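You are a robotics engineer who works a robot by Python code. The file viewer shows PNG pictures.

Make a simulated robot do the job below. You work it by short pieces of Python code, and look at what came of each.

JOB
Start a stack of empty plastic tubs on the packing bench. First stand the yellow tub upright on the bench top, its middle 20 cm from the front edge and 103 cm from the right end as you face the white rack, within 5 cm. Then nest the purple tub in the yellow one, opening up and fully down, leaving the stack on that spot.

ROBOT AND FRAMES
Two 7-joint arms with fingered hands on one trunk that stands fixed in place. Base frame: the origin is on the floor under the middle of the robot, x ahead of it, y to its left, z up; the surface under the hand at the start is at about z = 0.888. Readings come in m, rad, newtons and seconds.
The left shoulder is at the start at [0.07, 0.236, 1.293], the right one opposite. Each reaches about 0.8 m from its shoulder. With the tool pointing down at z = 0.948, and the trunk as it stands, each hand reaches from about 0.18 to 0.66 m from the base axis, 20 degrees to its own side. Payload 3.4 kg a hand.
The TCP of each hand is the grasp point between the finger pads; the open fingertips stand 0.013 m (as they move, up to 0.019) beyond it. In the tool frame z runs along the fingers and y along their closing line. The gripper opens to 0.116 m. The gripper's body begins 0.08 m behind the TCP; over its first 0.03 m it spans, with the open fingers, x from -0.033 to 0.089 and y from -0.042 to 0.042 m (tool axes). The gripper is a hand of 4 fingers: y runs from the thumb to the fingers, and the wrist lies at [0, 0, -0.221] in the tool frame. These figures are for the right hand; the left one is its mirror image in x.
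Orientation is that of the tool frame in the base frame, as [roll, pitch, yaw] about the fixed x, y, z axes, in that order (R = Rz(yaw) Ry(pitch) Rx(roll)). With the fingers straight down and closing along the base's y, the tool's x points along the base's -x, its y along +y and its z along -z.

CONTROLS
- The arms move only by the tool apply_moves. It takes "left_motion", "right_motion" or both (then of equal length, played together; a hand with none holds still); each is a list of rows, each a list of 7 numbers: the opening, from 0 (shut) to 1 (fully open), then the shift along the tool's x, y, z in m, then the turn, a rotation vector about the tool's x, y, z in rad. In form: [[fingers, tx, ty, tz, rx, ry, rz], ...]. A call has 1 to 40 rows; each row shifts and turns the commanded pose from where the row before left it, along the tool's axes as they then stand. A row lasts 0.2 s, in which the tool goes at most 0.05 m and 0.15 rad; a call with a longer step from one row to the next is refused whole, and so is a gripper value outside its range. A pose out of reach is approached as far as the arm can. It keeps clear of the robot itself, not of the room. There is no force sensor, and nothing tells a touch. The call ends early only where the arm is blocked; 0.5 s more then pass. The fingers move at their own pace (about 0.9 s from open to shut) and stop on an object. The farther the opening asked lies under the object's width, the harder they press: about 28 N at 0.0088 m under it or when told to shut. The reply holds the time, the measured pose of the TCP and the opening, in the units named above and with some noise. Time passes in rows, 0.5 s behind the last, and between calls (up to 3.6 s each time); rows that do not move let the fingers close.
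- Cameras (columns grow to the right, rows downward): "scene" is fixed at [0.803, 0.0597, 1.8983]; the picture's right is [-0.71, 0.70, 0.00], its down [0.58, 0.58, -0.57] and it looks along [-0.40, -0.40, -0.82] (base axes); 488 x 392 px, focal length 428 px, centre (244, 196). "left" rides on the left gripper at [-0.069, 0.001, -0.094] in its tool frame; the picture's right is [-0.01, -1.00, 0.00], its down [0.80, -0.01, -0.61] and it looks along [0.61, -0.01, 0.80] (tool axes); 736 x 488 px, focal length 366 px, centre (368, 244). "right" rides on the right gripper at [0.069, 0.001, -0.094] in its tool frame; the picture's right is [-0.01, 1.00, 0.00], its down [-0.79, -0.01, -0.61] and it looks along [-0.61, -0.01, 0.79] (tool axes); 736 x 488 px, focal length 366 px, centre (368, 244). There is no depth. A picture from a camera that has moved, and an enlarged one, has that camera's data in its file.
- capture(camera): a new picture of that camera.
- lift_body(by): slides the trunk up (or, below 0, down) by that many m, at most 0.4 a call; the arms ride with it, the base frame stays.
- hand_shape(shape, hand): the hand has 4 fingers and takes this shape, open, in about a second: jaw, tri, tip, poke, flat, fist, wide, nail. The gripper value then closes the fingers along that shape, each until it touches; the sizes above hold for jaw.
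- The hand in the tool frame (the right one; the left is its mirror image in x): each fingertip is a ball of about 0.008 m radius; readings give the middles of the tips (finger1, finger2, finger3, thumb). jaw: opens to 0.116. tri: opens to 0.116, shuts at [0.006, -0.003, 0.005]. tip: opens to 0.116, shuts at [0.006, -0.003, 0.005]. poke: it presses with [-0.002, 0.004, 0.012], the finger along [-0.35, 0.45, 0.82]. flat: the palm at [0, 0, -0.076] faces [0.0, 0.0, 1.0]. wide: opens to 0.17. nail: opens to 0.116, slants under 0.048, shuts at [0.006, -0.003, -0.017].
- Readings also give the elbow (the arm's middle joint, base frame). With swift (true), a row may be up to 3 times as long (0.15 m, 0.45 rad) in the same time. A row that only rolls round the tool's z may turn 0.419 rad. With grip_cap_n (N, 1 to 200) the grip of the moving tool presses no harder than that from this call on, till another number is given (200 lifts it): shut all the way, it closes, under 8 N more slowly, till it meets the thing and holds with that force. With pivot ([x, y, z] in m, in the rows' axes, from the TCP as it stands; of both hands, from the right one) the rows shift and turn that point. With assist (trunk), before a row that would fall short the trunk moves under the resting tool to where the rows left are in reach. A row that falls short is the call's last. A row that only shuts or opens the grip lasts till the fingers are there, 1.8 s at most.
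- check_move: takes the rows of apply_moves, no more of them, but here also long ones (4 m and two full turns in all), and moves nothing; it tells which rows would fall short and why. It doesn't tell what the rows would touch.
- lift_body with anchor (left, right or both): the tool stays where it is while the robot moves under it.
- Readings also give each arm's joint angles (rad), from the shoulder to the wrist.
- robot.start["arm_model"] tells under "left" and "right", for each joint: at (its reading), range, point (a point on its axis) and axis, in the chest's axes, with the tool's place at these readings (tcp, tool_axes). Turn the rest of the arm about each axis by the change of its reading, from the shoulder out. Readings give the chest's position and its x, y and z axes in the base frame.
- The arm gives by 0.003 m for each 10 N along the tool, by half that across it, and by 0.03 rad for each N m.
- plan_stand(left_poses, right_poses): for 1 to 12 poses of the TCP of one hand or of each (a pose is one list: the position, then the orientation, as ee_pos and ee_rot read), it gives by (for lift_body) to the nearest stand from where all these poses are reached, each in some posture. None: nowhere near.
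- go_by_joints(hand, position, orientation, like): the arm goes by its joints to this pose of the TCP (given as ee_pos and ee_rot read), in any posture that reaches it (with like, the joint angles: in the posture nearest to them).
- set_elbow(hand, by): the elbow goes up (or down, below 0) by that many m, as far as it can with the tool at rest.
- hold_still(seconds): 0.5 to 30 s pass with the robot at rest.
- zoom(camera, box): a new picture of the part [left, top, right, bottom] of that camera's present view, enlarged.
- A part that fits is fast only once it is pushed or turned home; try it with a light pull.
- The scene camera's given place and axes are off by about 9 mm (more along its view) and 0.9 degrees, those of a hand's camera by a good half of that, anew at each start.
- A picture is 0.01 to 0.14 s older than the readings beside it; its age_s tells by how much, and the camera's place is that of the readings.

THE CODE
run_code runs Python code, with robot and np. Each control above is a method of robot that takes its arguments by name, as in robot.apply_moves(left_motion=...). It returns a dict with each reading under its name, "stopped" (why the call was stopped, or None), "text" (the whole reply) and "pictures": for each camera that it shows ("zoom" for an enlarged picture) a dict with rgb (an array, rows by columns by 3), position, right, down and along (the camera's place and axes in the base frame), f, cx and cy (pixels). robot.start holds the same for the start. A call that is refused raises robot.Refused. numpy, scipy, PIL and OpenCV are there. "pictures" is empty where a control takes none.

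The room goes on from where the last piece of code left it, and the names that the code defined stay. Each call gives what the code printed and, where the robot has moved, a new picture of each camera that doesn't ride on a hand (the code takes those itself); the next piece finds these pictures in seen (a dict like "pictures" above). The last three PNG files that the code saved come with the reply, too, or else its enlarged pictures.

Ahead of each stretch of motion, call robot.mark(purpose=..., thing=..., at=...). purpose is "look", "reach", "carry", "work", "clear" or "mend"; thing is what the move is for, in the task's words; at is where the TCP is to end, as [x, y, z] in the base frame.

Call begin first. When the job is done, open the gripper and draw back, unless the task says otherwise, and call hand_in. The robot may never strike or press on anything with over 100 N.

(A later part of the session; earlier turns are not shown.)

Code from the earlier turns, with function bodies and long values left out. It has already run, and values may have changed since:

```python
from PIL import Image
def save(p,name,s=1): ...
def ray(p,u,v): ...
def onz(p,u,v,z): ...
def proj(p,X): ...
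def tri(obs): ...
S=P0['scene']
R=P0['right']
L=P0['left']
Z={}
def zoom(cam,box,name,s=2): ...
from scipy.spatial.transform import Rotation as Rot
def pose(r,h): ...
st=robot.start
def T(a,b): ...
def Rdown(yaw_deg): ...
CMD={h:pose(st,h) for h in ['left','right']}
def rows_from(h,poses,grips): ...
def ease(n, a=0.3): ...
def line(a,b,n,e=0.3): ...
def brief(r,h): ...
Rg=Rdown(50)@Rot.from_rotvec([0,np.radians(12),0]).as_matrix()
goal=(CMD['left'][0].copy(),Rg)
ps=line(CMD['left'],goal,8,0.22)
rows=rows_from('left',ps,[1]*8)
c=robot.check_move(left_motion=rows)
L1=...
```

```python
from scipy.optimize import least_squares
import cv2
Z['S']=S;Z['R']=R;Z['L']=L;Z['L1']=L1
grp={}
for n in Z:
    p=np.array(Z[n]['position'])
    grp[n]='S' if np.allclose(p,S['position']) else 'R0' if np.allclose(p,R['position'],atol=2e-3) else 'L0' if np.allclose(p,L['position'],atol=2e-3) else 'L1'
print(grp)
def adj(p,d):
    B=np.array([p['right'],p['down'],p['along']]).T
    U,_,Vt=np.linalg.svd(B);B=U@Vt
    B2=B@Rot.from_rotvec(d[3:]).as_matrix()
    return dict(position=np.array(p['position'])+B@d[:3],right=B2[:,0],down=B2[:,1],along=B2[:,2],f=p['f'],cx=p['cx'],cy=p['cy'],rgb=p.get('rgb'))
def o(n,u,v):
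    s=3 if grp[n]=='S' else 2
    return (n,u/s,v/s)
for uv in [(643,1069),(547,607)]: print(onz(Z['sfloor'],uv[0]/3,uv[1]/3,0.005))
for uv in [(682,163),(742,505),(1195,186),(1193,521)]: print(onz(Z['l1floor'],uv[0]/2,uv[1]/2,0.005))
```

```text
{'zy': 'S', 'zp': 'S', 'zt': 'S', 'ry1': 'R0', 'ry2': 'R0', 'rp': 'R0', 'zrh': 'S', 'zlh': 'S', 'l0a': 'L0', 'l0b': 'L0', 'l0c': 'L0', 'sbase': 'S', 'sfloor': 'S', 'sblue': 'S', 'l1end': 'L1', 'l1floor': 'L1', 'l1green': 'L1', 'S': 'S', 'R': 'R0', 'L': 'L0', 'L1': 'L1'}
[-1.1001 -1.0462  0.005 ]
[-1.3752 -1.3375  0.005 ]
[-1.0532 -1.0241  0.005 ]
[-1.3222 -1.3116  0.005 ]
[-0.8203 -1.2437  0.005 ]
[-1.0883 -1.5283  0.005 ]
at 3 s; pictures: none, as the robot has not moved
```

```python
pR,RR=pose(st,'right');pL,RL=pose(st,'left')
tipsR=np.array([[0.019,.066,.005],[-.019,.066,.005],[-.019,-.066,.005],[.019,-.066,.005]]);tipsL=tipsR*[-1,1,1]
known=[]
for t,uv in zip(tipsR,[(1050,868),(872,1003),(236,545),(416,420)]): known.append((pR+RR@t,o('zrh',*uv)))
for t,uv in zip(tipsL[[0,1,3]],[(1020,932),(1178,760),(232,345)]): known.append((pL+RL@t,o('zlh',*uv)))
known.append((pR+RR@tipsR[0],o('l1green',555,812)));known.append((pR+RR@tipsR[1],o('l1green',908,732)))
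free={
'led':[o('l0a',1035,496),o('sbase',269,360)],
'btn':[o('l0a',382,495),o('sbase',800,813)],
's1':[o('l0a',427,333),o('sbase',659,887)],
's2':[o('l0a',308,365),o('sbase',780,955)],
's3':[o('l0a',225,463),o('sbase',917,956)],
's4':[o('l0a',1215,593),o('sbase',185,179)],
'c1':[o('l1floor',239,147),o('l0b',587,405)],
'c2':[o('l1floor',352,491),o('l0b',762,540)],
'c3':[o('l1floor',682,163),o('sfloor',643,1069)],
'c4':[o('l1floor',742,505),o('sfloor',547,607)],
'g1':[o('sblue',601,624),o('l1green',805,685)],
'g2':[o('sblue',618,499),o('l1green',722,766)],
'y1':[o('zy',756,115),o('ry1',102,362)],'y2':[o('zy',586,132),o('ry1',72,583)],
'y3':[o('zy',812,928),o('ry2',900,615)],'y4':[o('zy',614,951),o('ry2',778,755)],
'p1':[o('zp',222,312),o('rp',220,740)],'p2':[o('zp',141,485),o('rp',298,828)],
'p3':[o('zp',1321,612),o('rp',1264,353)],'p4':[o('zp',1270,806),o('rp',1291,490)],
}
front=[o('sfloor',178,30),o('sfloor',288,1170),o('zlh',20,0),o('zlh',137,1170),o('sbase',113,0),o('sbase',231,1170),
 o('R',1178,0),o('R',1355,330),o('l0a',1063,0),o('l0a',1471,492),o('L',1130,500),o('L1',757,10),o('L1',722,300),o('l1floor',1334,0),o('l1floor',1236,974),o('l1end',151,0),o('l1end',105,490)]
back=[o('sblue',500,0),o('sblue',287,1170),o('zy',567,0),o('zy',352,1170),o('zp',166,30),o('zp',8,900),o('l1green',802,510),o('l1green',1152,126)]
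endl=[o('l1end',105,490),o('l1end',402,499)]
yl_near=[o('sfloor',200,224),o('sfloor',1460,217),o('l1floor',5,726),o('l1floor',1220,785),o('l0b',408,853),o('l0b',815,684)]
names=list(free)
X0=np.array([tri([(Z[n],u,v) for n,u,v in free[k]])[0] for k in names])
for i,k in enumerate(names):
    if k[0]=='c': X0[i]=onz(Z[free[k][0][0]],*free[k][0][1:],0.005)
def cams(x):
    D={'S':x[0:6],'R0':x[6:12],'L0':x[12:18]+x[18:24],'L1':x[12:18]+x[24:30]}
    return {n:adj(Z[n],D[grp[n]]) for n in Z if n in grp}
def lineres(C,ob,th,c,z):
    n,u,v=ob;oo,d=ray(C[n],u,v)
    e=np.array([np.cos(th),np.sin(th),0]);P=np.array([np.sin(th),-np.cos(th),0])*c+[0,0,z]
    N=np.cross(e,P-oo);N/=np.linalg.norm(N);return N@d
def res(x):
    C=cams(x);r=[]
    r+=list(x[0:3]/np.array([.006,.006,.01]))+list(x[3:6]/np.radians(.6))
    for a in (6,12): r+=list(x[a:a+3]/.0035)+list(x[a+3:a+6]/np.radians(.35))
    for a in (18,24): r+=list(x[a:a+3]/.0007)+list(x[a+3:a+6]/.0015)
    th,c0,cb,ce,zb,thy,cy_=x[30:37]
    r.append((zb-.888)/.002)
    X=x[37:].reshape(-1,3)
    for P,(n,u,v) in known:
        r+=list((proj(C[n],P)-[u,v])/C[n]['f']*np.linalg.norm(P-C[n]['position'])/.0012)
    for k,P in zip(names,X):
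        for n,u,v in free[k]: r+=list((proj(C[n],P)-[u,v])/C[n]['f']/.0008)
        if k[0]=='c': r.append((P[2]-.005)/.003)
    I={k:X[i] for i,k in enumerate(names)}
    hz=[I[k][2] for k in ['y1','y2','y3','y4','p1','p2','p3','p4']]
    r+=list((np.array(hz)-np.mean(hz))/.001)
    bz=[I[k][2] for k in ['s1','s2','s3','s4']]; r+=list((np.array(bz)-np.mean(bz))/.001)
    r+=[lineres(C,ob,th,c0,zb)/.001 for ob in front]+[lineres(C,ob,th,cb,zb)/.0015 for ob in back]+[lineres(C,ob,th+np.pi/2,ce,zb)/.0006 for ob in endl]
    r+=[lineres(C,ob,thy,cy_,0.001)/.0008 for ob in yl_near]
    return np.array(r)
x0=np.r_[np.zeros(30),np.pi/4,.337,.84,-1.215,.888,3*np.pi/4,-2.9,X0.ravel()]
sol=least_squares(res,x0,loss='soft_l1',x_scale=.01);x=sol.x
J=sol.jac;cov=np.linalg.inv(J.T@J);sd=np.sqrt(np.diag(cov))
print('cost',sol.cost,len(sol.fun));print(x[:30].reshape(-1,6));print(sd[:30].reshape(-1,6));print(x[30:37],sd[30:37],np.degrees(x[30]),np.degrees(x[35]))
for k,P in zip(names,x[37:].reshape(-1,3)): print(k,P)
print(np.round(sol.fun,1))
```

```text
cost 14.909049003161776 178
[[ 0.002   0.0058 -0.0044 -0.003  -0.009   0.0042]
 [-0.0028  0.0049  0.006  -0.0091  0.0029  0.0053]
 [-0.0013 -0.0019  0.0021 -0.0071  0.0031  0.0012]
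 [-0.      0.     -0.     -0.0004 -0.0004  0.0007]
 [-0.     -0.0001  0.0001  0.0001  0.0006 -0.0006]]
[[0.0023 0.002  0.0022 0.0022 0.0025 0.0025]
 [0.0036 0.0044 0.0011 0.0041 0.0033 0.0026]
 [0.0014 0.0012 0.002  0.0024 0.0026 0.0024]
 [0.0007 0.0007 0.0007 0.0014 0.0013 0.0015]
 [0.0007 0.0007 0.0007 0.0013 0.0013 0.0015]]
[ 0.783   0.3429  0.8513 -1.2441  0.8877  2.355  -2.2793] [0.0026 0.0011 0.0018 0.0097 0.0018 0.0065 0.0118] 44.86488052462326 134.92945299569055
led [ 0.134  -0.1209  0.2354]
btn [0.1347 0.1244 0.2435]
s1 [0.19   0.1038 0.2354]
s2 [0.1786 0.1486 0.2354]
s3 [0.1435 0.1835 0.2354]
s4 [ 0.0984 -0.1916  0.2354]
c1 [-1.2651 -0.8566  0.005 ]
c2 [-1.5386 -1.149   0.0049]
c3 [-1.0651 -1.0443  0.0047]
c4 [-1.3372 -1.335   0.0051]
g1 [ 0.1449 -0.9137  1.0188]
g2 [ 0.1041 -0.9539  1.0184]
y1 [ 0.3452 -0.6998  1.0218]
y2 [ 0.3893 -0.7322  1.0218]
y3 [ 0.5336 -0.4448  1.0215]
y4 [ 0.5778 -0.4775  1.0221]
p1 [ 0.6741 -0.4251  1.0217]
p2 [ 0.7216 -0.3991  1.0218]
p3 [ 0.5201 -0.1468  1.0215]
p4 [ 0.5687 -0.1204  1.0222]
[ 0.3  1.  -0.4 -0.3 -0.9  0.4 -0.8  1.4  1.7 -1.5  0.5  0.9 -0.4 -0.6
  0.6 -1.2  0.5  0.2 -0.   0.  -0.  -0.3 -0.3  0.5 -0.  -0.1  0.1  0.1
  0.4 -0.4 -0.1  0.2 -0.5 -0.4 -0.  -0.6  0.2 -0.3  0.4 -0.4  0.2 -0.1
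 -0.4  0.9  0.8 -0.4  0.4 -0.1 -0.4 -0.   0.  -0.  -0.   0.  -0.   0.
 -0.   0.1  0.1 -0.   0.2  0.   0.1 -0.   0.1 -0.  -0.1  0.  -0.1 -0.1
 -0.2  0.1 -0.3  0.  -0.3  0.1  0.2  0.   0.1  0.4 -0.2 -0.2 -0.   0.
  0.5  0.   0.6 -0.1 -0.3  0.  -0.3  0.   0.  -0.2  0.3 -0.2  0.2  0.6
 -0.7  0.4 -0.4 -0.3 -0.6  0.1 -0.1  0.   0.1 -0.   0.   0.2 -0.1 -0.
  0.1 -0.1  0.2 -0.  -0.1  0.6  0.3 -0.3  0.2 -0.2 -0.1  0.1 -0.1  0.9
 -0.2 -0.2  0.2 -0.3  0.2  0.  -0.2 -0.   0.  -0.3  0.3 -0.1  0.  -0.3
  0.4  0.   0.  -0.  -0.   0.3 -0.4 -0.   0.   0.1  0.3  0.2 -0.6  0.1
  0.3 -0.5 -3.2  1.8  0.8 -0.7  0.9 -0.7 -0.2  0.1 -0.1 -0.1 -0.   0.3
  0.2 -0.2  0.2 -0.2 -0.1 -0.   0.4  0.1 -0.1 -0.2]
at 3 s; pictures: none, as the robot has not moved
```

```python
XC=x.copy();C=cams(XC)
th,c0,cb,ce,zb=XC[30:35]
e_l=np.array([np.cos(th),np.sin(th),0]);e_d=np.array([np.sin(th),-np.cos(th),0])
def bench(P): return np.array([np.dot(P[:2],e_d[:2])-c0,np.dot(P[:2],e_l[:2])-ce]) # from front edge, from right end
SPOT=e_d*(c0+.2)+e_l*(ce+1.03);print('SPOT',SPOT)
I={k:P for k,P in zip(names,XC[37:].reshape(-1,3))}
def hp(a,b,c,d):
    m1=(a+b)/2;m2=(c+d)/2;return (m1+m2)/2,np.degrees(np.arctan2(*(m2-m1)[[1,0]])),np.linalg.norm(m2-m1)
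YC=hp(I['y1'],I['y2'],I['y3'],I['y4']);PC=hp(I['p1'],I['p2'],I['p3'],I['p4']);print(YC,PC,bench(YC[0]),bench(PC[0]))
rr=[onz(C['l1end'],u/2,v/2,1.0218) for u,v in [(341,710),(330,752),(1198,740),(1158,776)]]
print('red',hp(*rr),bench(hp(*rr)[0]))
def tubframe(T):
    a=np.radians(T[1]);return np.array([T[0][0],T[0][1],0]),np.array([np.cos(a),np.sin(a),0]),np.array([-np.sin(a),np.cos(a),0])
def edgefit(obs):
    # obs: (tub, 'w' or 'l', sign, view,u,v) -> offset,height of a horizontal edge
    A=[];b=[]
    for T,k,sg,n,u,v in obs:
        c,a,w=tubframe(T);ax=(w if k=='w' else a)*sg
        oo,d=ray(C[n],*o(n,u,v)[1:]);y0=(oo-c)@ax;dy=d@ax;dz=d[2];N=np.array([dz,-dy])/np.hypot(dy,dz)
        A.append(N);b.append(N@[y0,oo[2]])
    A=np.array(A);b=np.array(b);s=np.linalg.lstsq(A,b,rcond=None)[0];return s,np.round(A@s-b,4)
Y,Pp=YC,PC
print('top outer w',edgefit([(Y,'w',-1,'zy',351,230),(Y,'w',-1,'zy',342,880),(Y,'w',-1,'ry2',280,765),(Y,'w',-1,'ry2',560,888),(Pp,'w',-1,'rp',500,908),(Pp,'w',-1,'rp',1040,735),(Pp,'w',1,'zp',450,118),(Pp,'w',1,'zp',1290,340)]))
print('lip bottom w',edgefit([(Y,'w',1,'ry1',340,72),(Y,'w',1,'ry1',460,148),(Y,'w',1,'ry2',950,280),(Y,'w',1,'zy',1000,200),(Y,'w',1,'zy',1070,820),(Pp,'w',-1,'zp',150,795),(Pp,'w',-1,'zp',1080,1078),(Pp,'w',1,'rp',1075,165),(Pp,'w',1,'rp',190,537)]))
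print('top outer l',edgefit([(Y,'l',-1,'zy',420,161),(Y,'l',-1,'zy',930,106),(Y,'l',-1,'ry1',172,150),(Y,'l',-1,'ry1',80,760),(Y,'l',1,'ry2',1000,470),(Y,'l',1,'ry2',660,868),(Pp,'l',-1,'zp',320,155),(Pp,'l',-1,'zp',75,672),(Pp,'l',-1,'rp',160,655),(Pp,'l',-1,'rp',380,905)]))
print('bottom w',edgefit([(Y,'w',1,'ry1',710,203),(Y,'w',1,'ry1',1420,660),(Y,'w',1,'L1',1115,315),(Y,'w',1,'L1',1042,485),(Pp,'w',1,'rp',880,82),(Pp,'w',1,'rp',280,350)]))
for n,u,v,T in [('ry1',710,203,Y),('ry1',1420,660,Y),('zy',680,1070,Y),('zy',970,1036,Y),('rp',880,82,Pp)]:
    c,a,w=tubframe(T);P=onz(C[n],*o(n,u,v)[1:],zb)-c;print('bottom',P@a,P@w)
for n,u,v,T in [('ry1',300,128,Y),('ry1',1370,778,Y),('ry2',980,370,Y),('zp',130,742,Pp),('zp',1090,1030,Pp),('zy',420,932,Y),('zy',990,861,Y)]:
    c,a,w=tubframe(T);P=onz(C[n],*o(n,u,v)[1:],1.027)-c;print('inner top',P@a,P@w)
```

```text
SPOT [ 0.2312 -0.5358  0.    ]
(array([ 0.4615, -0.5886,  1.0218]), np.float64(53.52238864827141), np.float64(0.3169707715169851)) (array([ 0.6211, -0.2728,  1.0218]), np.float64(118.84987830721266), np.float64(0.31793837811770065)) [0.3999 1.156 ] [0.2887 1.4919]
red (array([-0.35  , -1.1786,  1.0218]), np.float64(-45.7615867558218), np.float64(0.31630925451067676)) [0.2456 0.1646]
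top outer w (array([0.1021, 1.0233]), array([ 0.0002,  0.0001, -0.0006, -0.0002,  0.001 , -0.0003,  0.0004,
       -0.0006]))
lip bottom w (array([0.1026, 1.0113]), array([-0.0003, -0.0005,  0.    ,  0.0003, -0.0008,  0.0001,  0.0011,
        0.0004, -0.0004]))
top outer l (array([0.1534, 1.0221]), array([ 0.    , -0.0004, -0.0007, -0.001 , -0.    ,  0.0011, -0.0002,
       -0.0007,  0.0006,  0.0014]))
bottom w (array([0.0735, 0.8977]), array([-0.001 , -0.0004,  0.0009,  0.0027, -0.0014, -0.001 ]))
bottom -0.11041582715212767 0.06829903017368558
bottom 0.10935692810711094 0.06896650619625166
bottom 0.11762864335023045 -0.02957350998484468
bottom 0.11885068208507629 0.06128916668426079
bottom 0.11222951756366627 0.06496908569725647
inner top -0.1320281131500315 0.09635054124949621
inner top 0.08931015853247679 0.09620636859082334
inner top 0.13326970681579578 0.09628573495878938
inner top -0.12849990558077665 -0.09530173137499605
inner top 0.1309439686272893 -0.0959146813501844
inner top 0.14724387702371458 -0.07967958624072685
inner top 0.14741881323836115 0.07846355933945945
at 3 s; pictures: none, as the robot has not moved
```

```python
ZT=1.026;AL=np.radians(11.5)
def grasp(center,axis_deg,depth=0.017,al=AL,lift=0.,woff=0.):
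    a=np.radians(axis_deg);w=np.array([-np.sin(a),np.cos(a),0]);up=np.array([0,0,1.])
    zt=-np.sin(al)*w-np.cos(al)*up;yt=np.cos(al)*w-np.sin(al)*up;xt=np.cross(yt,zt)
    p=np.array([center[0],center[1],0])+w*(0.1005-np.tan(AL)*depth+woff)+up*(ZT-depth+lift)
    return p,np.array([xt,yt,zt]).T
def back(P,d): return (P[0]-P[1][:,2]*d,P[1])
def up(P,d): return (P[0]+np.array([0,0,d]),P[1])
AX=np.degrees(th)+90
gY=grasp(YC[0],YC[1]);gS=grasp(SPOT,AX);gP=grasp(PC[0],PC[1])
print(gY,gS,gP)
seq=[back(gY,.06),gY,up(gY,.03),up(gS,.03),gS,back(gS,.07),back(gP,.07),gP,up(gP,.18),up(gS,.18),up(gS,.03)]
rows=rows_from('right',seq,[.5]*len(seq))
c=robot.check_move(right_motion=rows);print(c['text'])
# rack front bars
for uv in [(360,15),(85,950),(430,328),(190,10),(0,455)]:
    oo,d=ray(C['S'],uv[0]/3,uv[1]/3);t=(cb-oo@e_d)/(d@e_d);P=oo+t*d;print(uv,P,bench(P))
```

```text
(array([ 0.3835, -0.5309,  1.009 ]), array([[-0.5945, -0.7879,  0.1603],
       [-0.8041,  0.5826, -0.1185],
       [ 0.    , -0.1994, -0.9799]])) (array([ 0.1624, -0.6043,  1.009 ]), array([[ 0.7054, -0.6945,  0.1413],
       [-0.7088, -0.6913,  0.1406],
       [-0.    , -0.1994, -0.9799]])) (array([ 0.5361, -0.3197,  1.009 ]), array([[ 0.4825, -0.8583,  0.1746],
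       [-0.8759, -0.4728,  0.0962],
       [ 0.    , -0.1994, -0.9799]]))
every row is in reach
right fingertips at the last pose, as now bent (base frame): [[0.129, -0.661, 1.022], [0.103, -0.634, 1.022], [0.194, -0.543, 1.048], [0.221, -0.57, 1.048]]
(360, 15) [ 0.3197 -0.8829  1.2757] [0.5084 0.8478]
(85, 950) [ 0.8903 -0.315   1.273 ] [0.5084 1.653 ]
(430, 328) [ 0.3502 -0.8525  0.9545] [0.5084 0.891 ]
(190, 10) [ 0.5376 -0.666   1.4682] [0.5084 1.1553]
(0, 455) [ 0.7799 -0.4248  1.4677] [0.5084 1.4972]
at 3 s; pictures: scene
```

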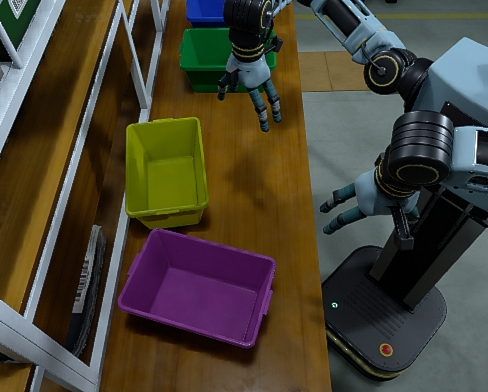

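```python
LOG=[]
def go(h,ps,gr,**kw):
    rows=rows_from(h,ps,gr);A=np.array(rows)
    assert np.linalg.norm(A[:,1:4],axis=1).max()<=.05 and np.linalg.norm(A[:,4:],axis=1).max()<=.15,(np.linalg.norm(A[:,1:4],axis=1),np.linalg.norm(A[:,4:],axis=1))
    c=robot.check_move(**{h+'_motion':rows})
    assert 'every row is in reach' in c['text'],c['text']
    r=robot.apply_moves(**{h+'_motion':rows},**kw);CMD[h]=ps[-1];brief(r,h);LOG.append(r)
    p,Rm=pose(r,h);print('err',p-ps[-1][0],Rot.from_matrix(ps[-1][1].T@Rm).as_rotvec(),'tips',r[h+'_fingertips'])
    return r
pre=back(gY,.055)
robot.mark(purpose='reach',thing='yellow tub',at=list(map(float,gY[0])))
n=9
r=go('right',line(CMD['right'],pre,n,.25),np.linspace(1,.36,n+1)[1:])
def rcam():
    return adj(robot.capture(camera='right')['pictures']['right'],XC[6:12])
def szoom(box): return adj(robot.zoom(camera='scene',box=box)['pictures']['zoom'],XC[0:6])
def rzoom(box): return adj(robot.zoom(camera='right',box=box)['pictures']['zoom'],XC[6:12])
def rrect(a,b,rad,z,n=6):
    pts=[]
    for k,(sx,sy) in enumerate([(1,1),(-1,1),(-1,-1),(1,-1)]):
        for t in np.linspace(k*np.pi/2,(k+1)*np.pi/2,n): pts.append([sx*(a-rad)+rad*np.cos(t),sy*(b-rad)+rad*np.sin(t),z])
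    pts=np.array(pts+[pts[0]]);out=[]
    for p,q in zip(pts[:-1],pts[1:]):
        m=max(1,int(np.linalg.norm(q-p)/.01));out+=[p+(q-p)*i/m for i in range(m)]
    return np.array(out+[out[0]])
H=ZT-.888
MODEL=[rrect(.152,.1025,.018,H-.003),rrect(.152,.1025,.018,H-.015),rrect(.1455,.0955,.011,H),rrect(.118,.068,.01,0)]
def tubT(c,ax): return np.array([c[0],c[1],.888]),Rot.from_euler('z',np.radians(ax)).as_matrix()
def overlay(p,Ts,name,s=2,pts=[]):
    im=cv2.resize(np.asarray(p['rgb']).astype(np.uint8),None,fx=s,fy=s,interpolation=cv2.INTER_CUBIC)
    for t,Rm in Ts:
        for m in MODEL:
            for X in m@Rm.T+t:
                if (X-p['position'])@p['along']>.02:
                    uv=proj(p,X)*s
                    if abs(uv).max()<1e4: cv2.circle(im,tuple(map(int,uv)),2,(255,255,255),-1)
    for X in pts: cv2.circle(im,tuple(map(int,proj(p,X)*s)),5,(255,0,0),-1)
    Image.fromarray(im).save(name)
R2=rcam();overlay(R2,[tubT(*YC[:2]),tubT(*PC[:2])],'r2.png',2,[gY[0]])
S2=szoom([150,100,270,200]);overlay(S2,[tubT(*YC[:2])],'s2.png',3)
```

```text
right t 6.1 stop None [0.3729, -0.5223, 1.0632] [-2.939, -0.001, -2.207] w 0.0406 q [0.625, 1.925, -0.86, 1.962, -1.531, 1.134, 0.813] elb [0.037, -0.4975, 1.3657] chest [0.002, -0.0023, 1.2931]
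err [-0.0018  0.0021  0.0003] [ 0.0019  0.0009 -0.0006] tips [[0.0192, 0.0282, 0.005], [-0.0189, 0.0293, 0.0049], [-0.0188, -0.0298, 0.0048], [0.0189, -0.0293, 0.005]]
at 6 s; pictures: scene, r2.png, s2.png
```

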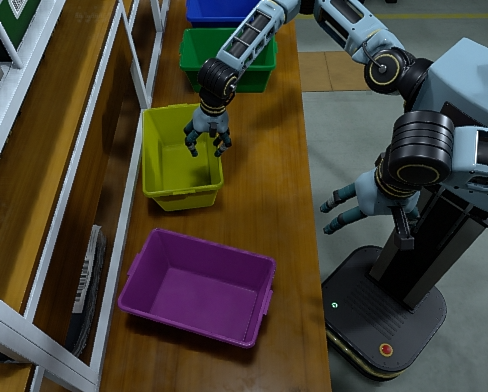

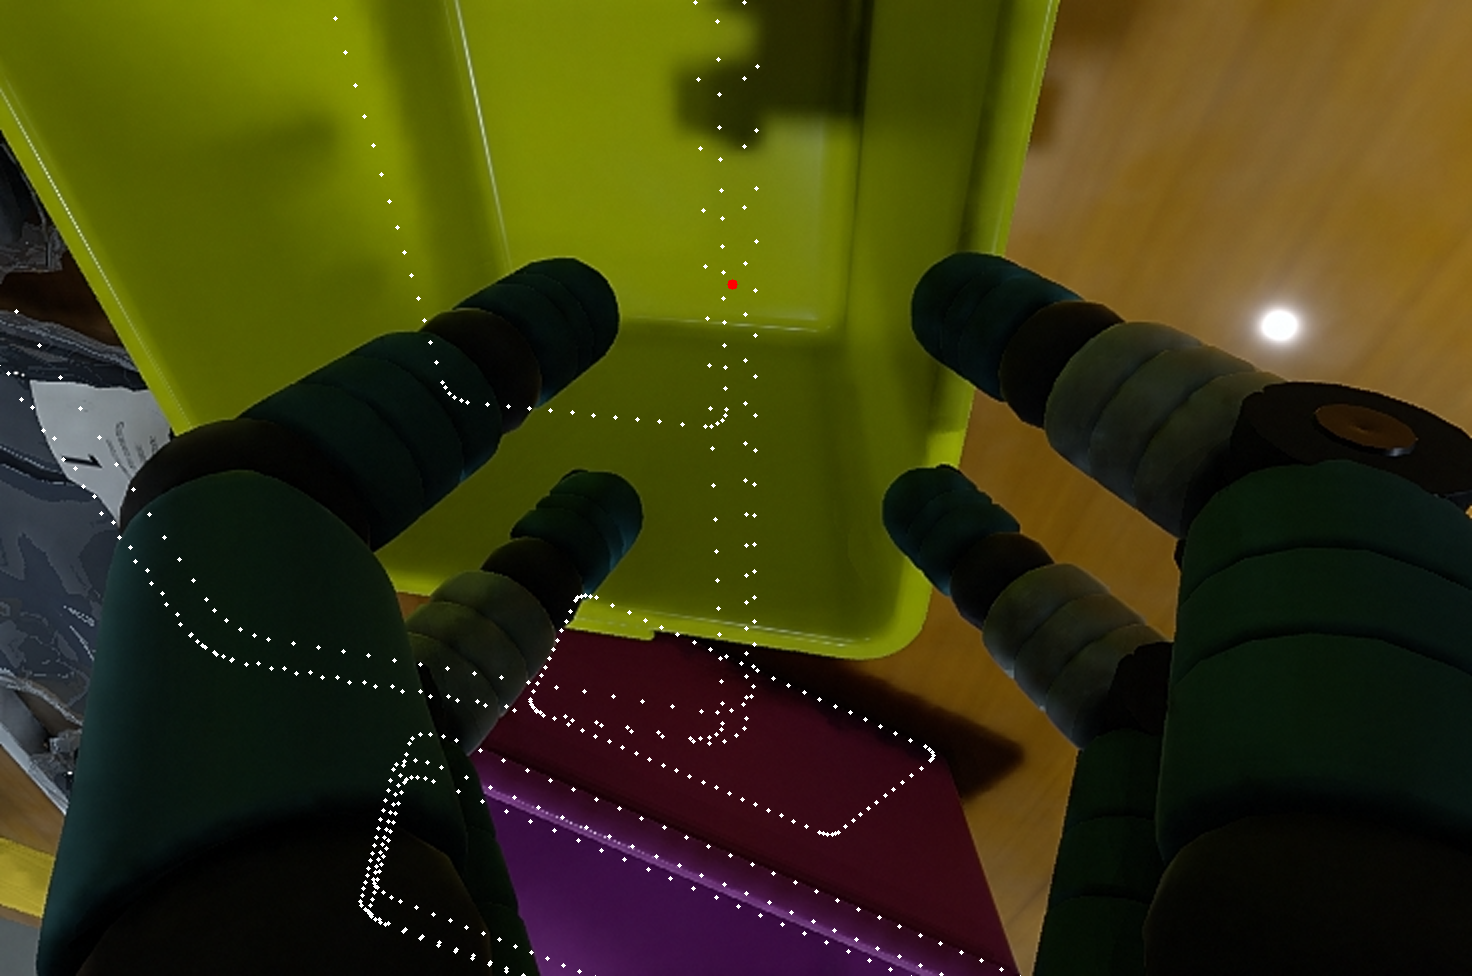

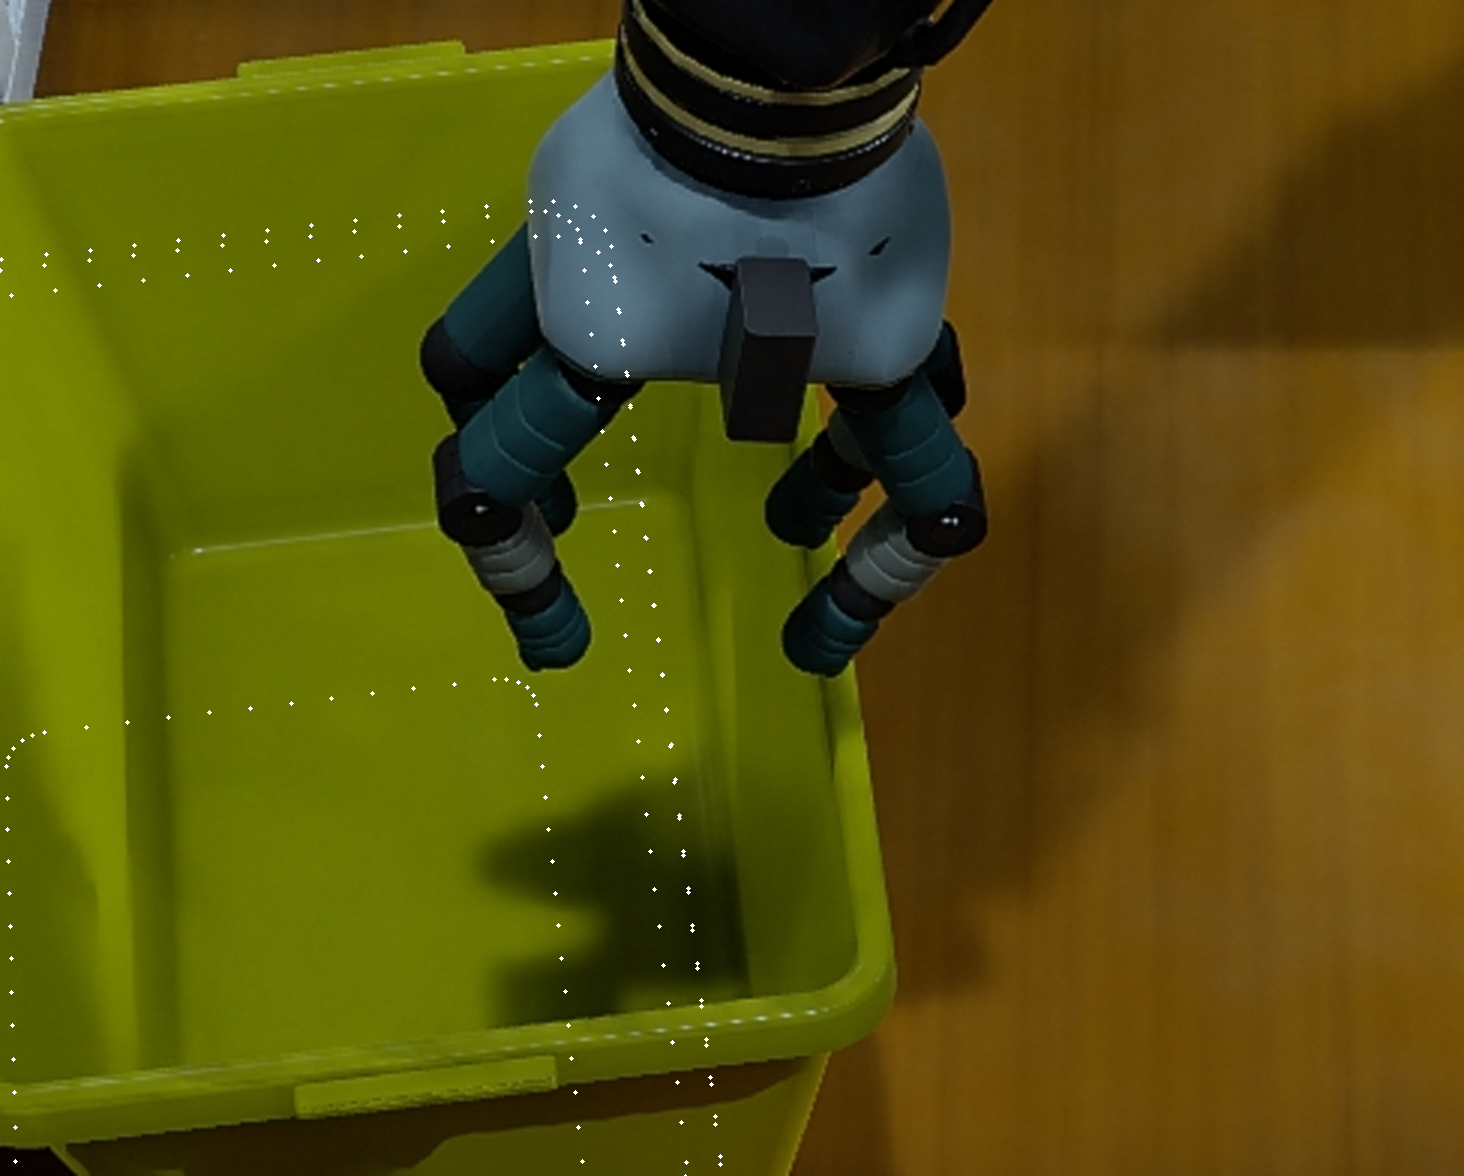

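```python
S3=szoom([130,95,240,220]);save(S3,'s3.png',3)
hy=[onz(S2,u/3,v/3,1.0218) for u,v in [(463,42),(239,64),(555,1080),(299,1110)]]
YC2=hp(*hy);print(YC2,bench(YC2[0]),YC2[0]-YC[0])
R3=rcam();overlay(R3,[tubT(*YC2[:2]),tubT(*PC[:2])],'r3.png',2)
overlay(S3,[tubT(*YC2[:2])],'s3o.png',3)
Sn=robot.capture(camera='scene')['pictures']['scene']
Image.fromarray(np.hstack([S['rgb'],Sn['rgb']]).astype(np.uint8)).resize((1464,588)).save('cmp.png')
```

```text
(array([ 0.3953, -0.6048,  1.0218]), np.float64(53.195539097124126), np.float64(0.31702947658095165)) [0.3647 1.0977] [-0.0662 -0.0162 -0.    ]
at 6 s; pictures: r3.png, s3o.png, cmp.png
```

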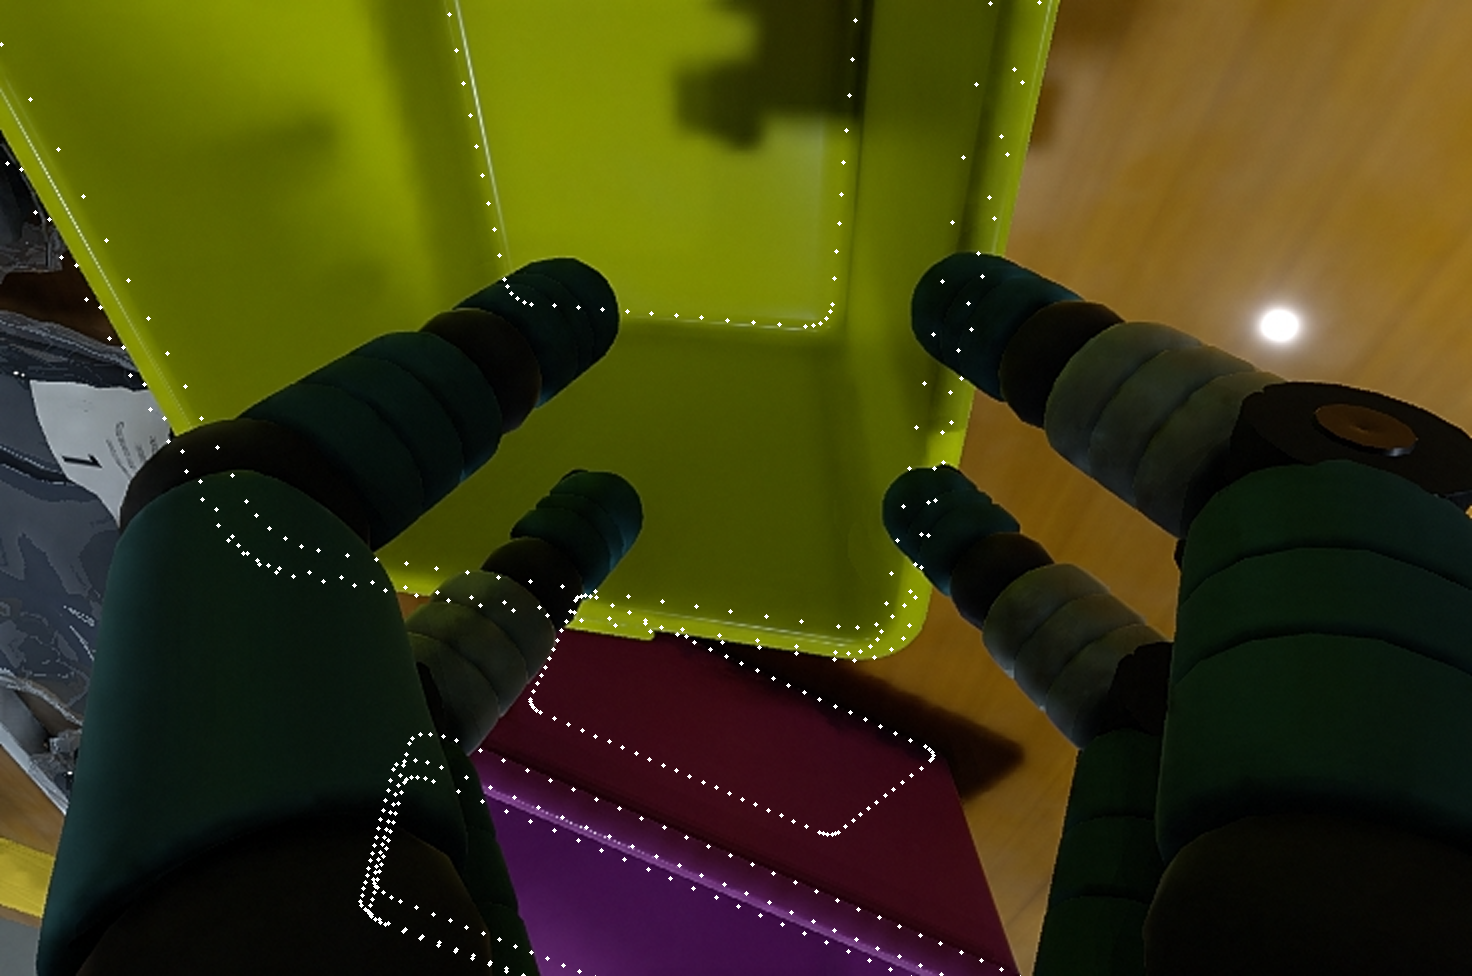

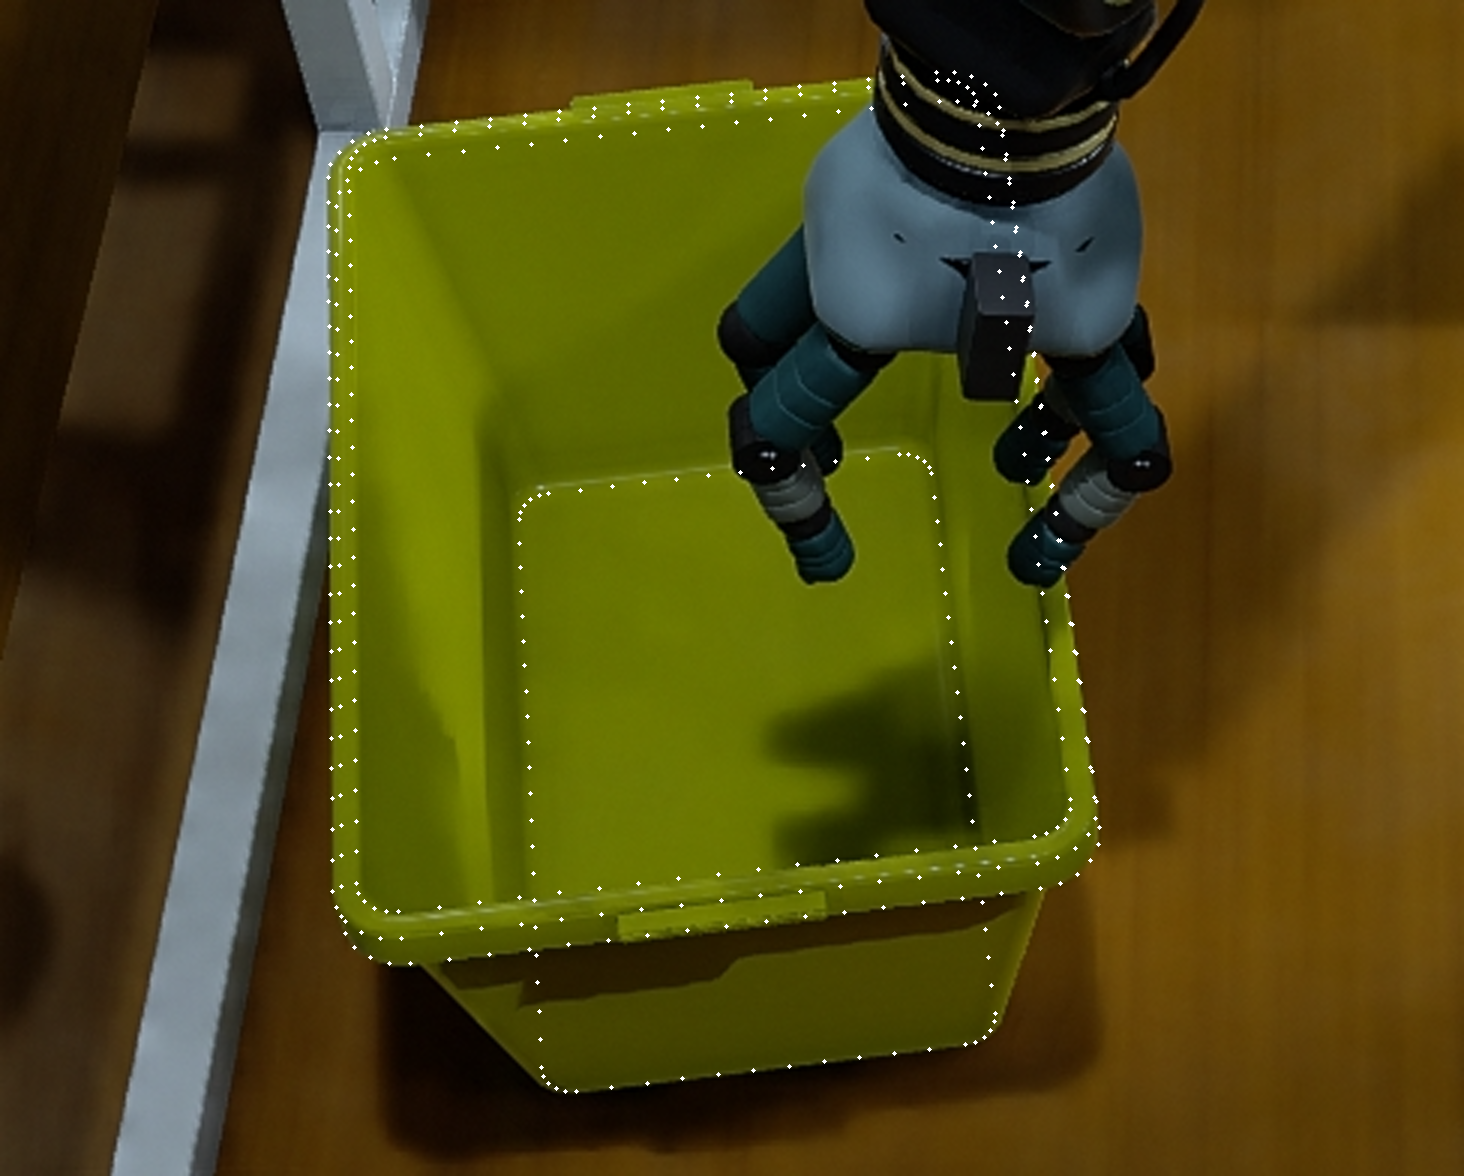

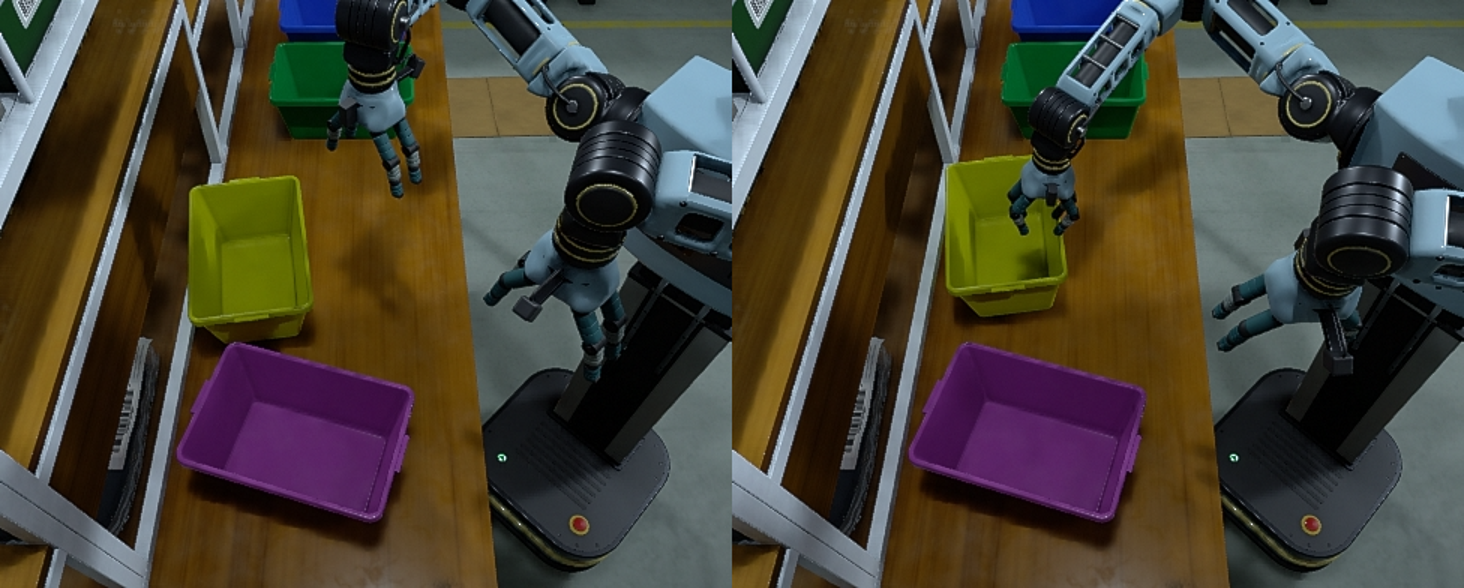

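```python
pT,RT=pose(LOG[-1],'right')
def intool(p,u,v,xt,pT=pT,RT=RT):
    oo,d=ray(p,u,v);oo=RT.T@(oo-pT);d=RT.T@d;return oo+d*(xt-oo[0])/d[0]
for nm,uv,xt in [('pip2',(950,522),-.029),('pip3',(481,511),-.029),('dip2',(862,590),-.019),('dip3',(527,585),-.019),('tip2',(817,640),-.019),('tip3',(555,635),-.019),('mcp2',(860,372),-.019),('mcp3',(600,368),-.019)]:
    print(nm,intool(S2,uv[0]/3,uv[1]/3,xt))
print('pip1 handcam',intool(R3,1365/2,426/2,.029))
print('open pip',intool(C['zrh'],770/3,735/3,-.029,pR,RR),intool(C['zrh'],960/3,600/3,.009,pR,RR))
def grasp(center,axis_deg,depth=0.024,al=np.radians(31),lift=0.,woff=0.):
    a=np.radians(axis_deg);w=np.array([-np.sin(a),np.cos(a),0]);upv=np.array([0,0,1.])
    zt=-np.sin(al)*w-np.cos(al)*upv;yt=np.cos(al)*w-np.sin(al)*upv;xt=np.cross(yt,zt)
    mid=np.array([center[0],center[1],0])+w*(0.0965-np.tan(AL)*depth+woff)+upv*(ZT-depth+lift)  # between the tip balls
    return mid-zt*.005,np.array([xt,yt,zt]).T
for a in (25,31,40):
    al=np.radians(a)
    gY=grasp(YC2[0],YC2[1],al=al);gS=grasp(SPOT,AX,al=al);gP=grasp(PC[0],PC[1],al=al)
    seq=[up(gY,.05),gY,up(gY,.03),up(gS,.03),gS,up(gS,.07),up(gP,.07),gP,up(gP,.18),up(gS,.18),up(gS,.03)]
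    c=robot.check_move(right_motion=rows_from('right',seq,[.5]*len(seq)));print(a,c['text'])
```

```text
pip2 [-0.029   0.0483 -0.0446]
pip3 [-0.029  -0.0501 -0.0449]
dip2 [-0.019   0.0356 -0.0112]
dip3 [-0.019  -0.0367 -0.0109]
tip2 [-0.019   0.0281  0.0055]
tip3 [-0.019  -0.0291  0.0051]
mcp2 [-0.019   0.0252 -0.0784]
mcp3 [-0.019  -0.0282 -0.0774]
pip1 handcam [ 0.029   0.0498 -0.0441]
open pip [-0.029   0.0551 -0.0464] [ 0.009   0.0545 -0.0449]
25 every row is in reach
right fingertips at the last pose, as now bent (base frame): [[0.16, -0.631, 1.02], [0.133, -0.604, 1.02], [0.17, -0.567, 1.045], [0.197, -0.594, 1.045]]
31 every row is in reach
right fingertips at the last pose, as now bent (base frame): [[0.161, -0.63, 1.018], [0.134, -0.603, 1.018], [0.169, -0.568, 1.048], [0.196, -0.595, 1.048]]
40 every row is in reach
right fingertips at the last pose, as now bent (base frame): [[0.163, -0.628, 1.014], [0.136, -0.601, 1.014], [0.167, -0.569, 1.051], [0.194, -0.596, 1.051]]
at 6 s; pictures: scene
```

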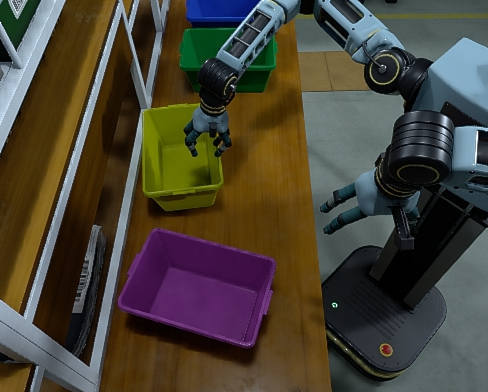

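```python
def Rof(axis_deg,al_deg):
    a=np.radians(axis_deg);al=np.radians(al_deg);w=np.array([-np.sin(a),np.cos(a),0]);upv=np.array([0,0,1.])
    zt=-np.sin(al)*w-np.cos(al)*upv;yt=np.cos(al)*w-np.sin(al)*upv
    return np.array([np.cross(yt,zt),yt,zt]).T
def sm(t,a=.4):
    t=np.clip(t,0,1);v=1/(1-a)
    return np.where(t<a,v*t*t/(2*a),np.where(t>1-a,1-v*(1-t)**2/(2*a),v*(t-a/2)))
def blend(q0,segs,n):
    out=[]
    for k in range(1,n+1):
        q=np.array(q0,float)
        for d,t0,t1 in segs: q=q+np.array(d,float)*sm((k-t0)/(t1-t0))
        out.append(q)
    return out
def toP(q): return (np.array(q[:3]),Rof(q[3],q[4]))
ALG=33.5;DEP=.025
gY=grasp(YC2[0],YC2[1],DEP,np.radians(ALG),woff=.001)
q0=np.r_[CMD['right'][0],YC[1],11.5,.36]
assert np.allclose(toP(q0)[1],CMD['right'][1],atol=1e-6)
wv=tubframe(YC2)[2]
dn=-(wv*.016+np.array([0,0,.062]))
q1=np.r_[gY[0]-dn,YC2[1],ALG,.5]
qs=blend(q0,[(q1-q0,0,5),(np.r_[dn,0,0,0],3.5,9)],9)
for q in qs:
    p,Rm=toP(q);hw=q[5]*.058+.008
    t=[p+Rm@np.array([0,s*hw,.005]) for s in (1,-1)]
    print(np.round(q,3),[(round((a-YC2[0])@wv,3),round(a[2],3)) for a in t])
```

```text
[ 0.369 -0.526  1.063 53.495 13.333  0.372] [(np.float64(0.096), np.float64(1.052)), (np.float64(0.039), np.float64(1.065))]
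[ 0.352 -0.529  1.064 53.413 18.833  0.407] [(np.float64(0.109), np.float64(1.049)), (np.float64(0.049), np.float64(1.07))]
[ 0.329 -0.534  1.066 53.304 26.167  0.453] [(np.float64(0.124), np.float64(1.046)), (np.float64(0.063), np.float64(1.076))]
[ 0.312 -0.537  1.066 53.223 31.667  0.488] [(np.float64(0.135), np.float64(1.042)), (np.float64(0.073), np.float64(1.081))]
[ 0.308 -0.54   1.058 53.196 33.5    0.5  ] [(np.float64(0.137), np.float64(1.033)), (np.float64(0.075), np.float64(1.074))]
[ 0.312 -0.542  1.041 53.196 33.5    0.5  ] [(np.float64(0.132), np.float64(1.016)), (np.float64(0.071), np.float64(1.057))]
[ 0.316 -0.545  1.022 53.196 33.5    0.5  ] [(np.float64(0.128), np.float64(0.998)), (np.float64(0.066), np.float64(1.039))]
[ 0.318 -0.547  1.009 53.196 33.5    0.5  ] [(np.float64(0.124), np.float64(0.985)), (np.float64(0.063), np.float64(1.026))]
[ 0.319 -0.548  1.005 53.196 33.5    0.5  ] [(np.float64(0.123), np.float64(0.981)), (np.float64(0.062), np.float64(1.021))]
at 6 s; pictures: none, as the robot has not moved
```

```python
robot.mark(purpose='reach',thing='yellow tub',at=list(map(float,gY[0])))
r=go('right',[toP(q) for q in qs],[q[5] for q in qs]);Q=qs[-1]
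R4=rcam();overlay(R4,[tubT(*YC2[:2]),tubT(*PC[:2])],'r4.png',2)
S4=szoom([130,85,260,220]);overlay(S4,[tubT(*YC2[:2])],'s4.png',3)
```

```text
right t 8.4 stop None [0.3177, -0.5464, 1.0066] [-2.562, -0.002, -2.212] w 0.0576 q [0.798, 2.159, -1.456, 2.279, -2.374, 0.609, 1.379] elb [-0.0179, -0.4795, 1.3862] chest [0.0016, -0.0023, 1.2931]
err [-0.0014  0.0014  0.0014] [-0.0051  0.001  -0.0021] tips [[0.0185, 0.0362, 0.0052], [-0.0191, 0.0359, 0.0051], [-0.0188, -0.037, 0.0048], [0.0183, -0.0368, 0.005]]
at 8 s; pictures: scene, r4.png, s4.png
```

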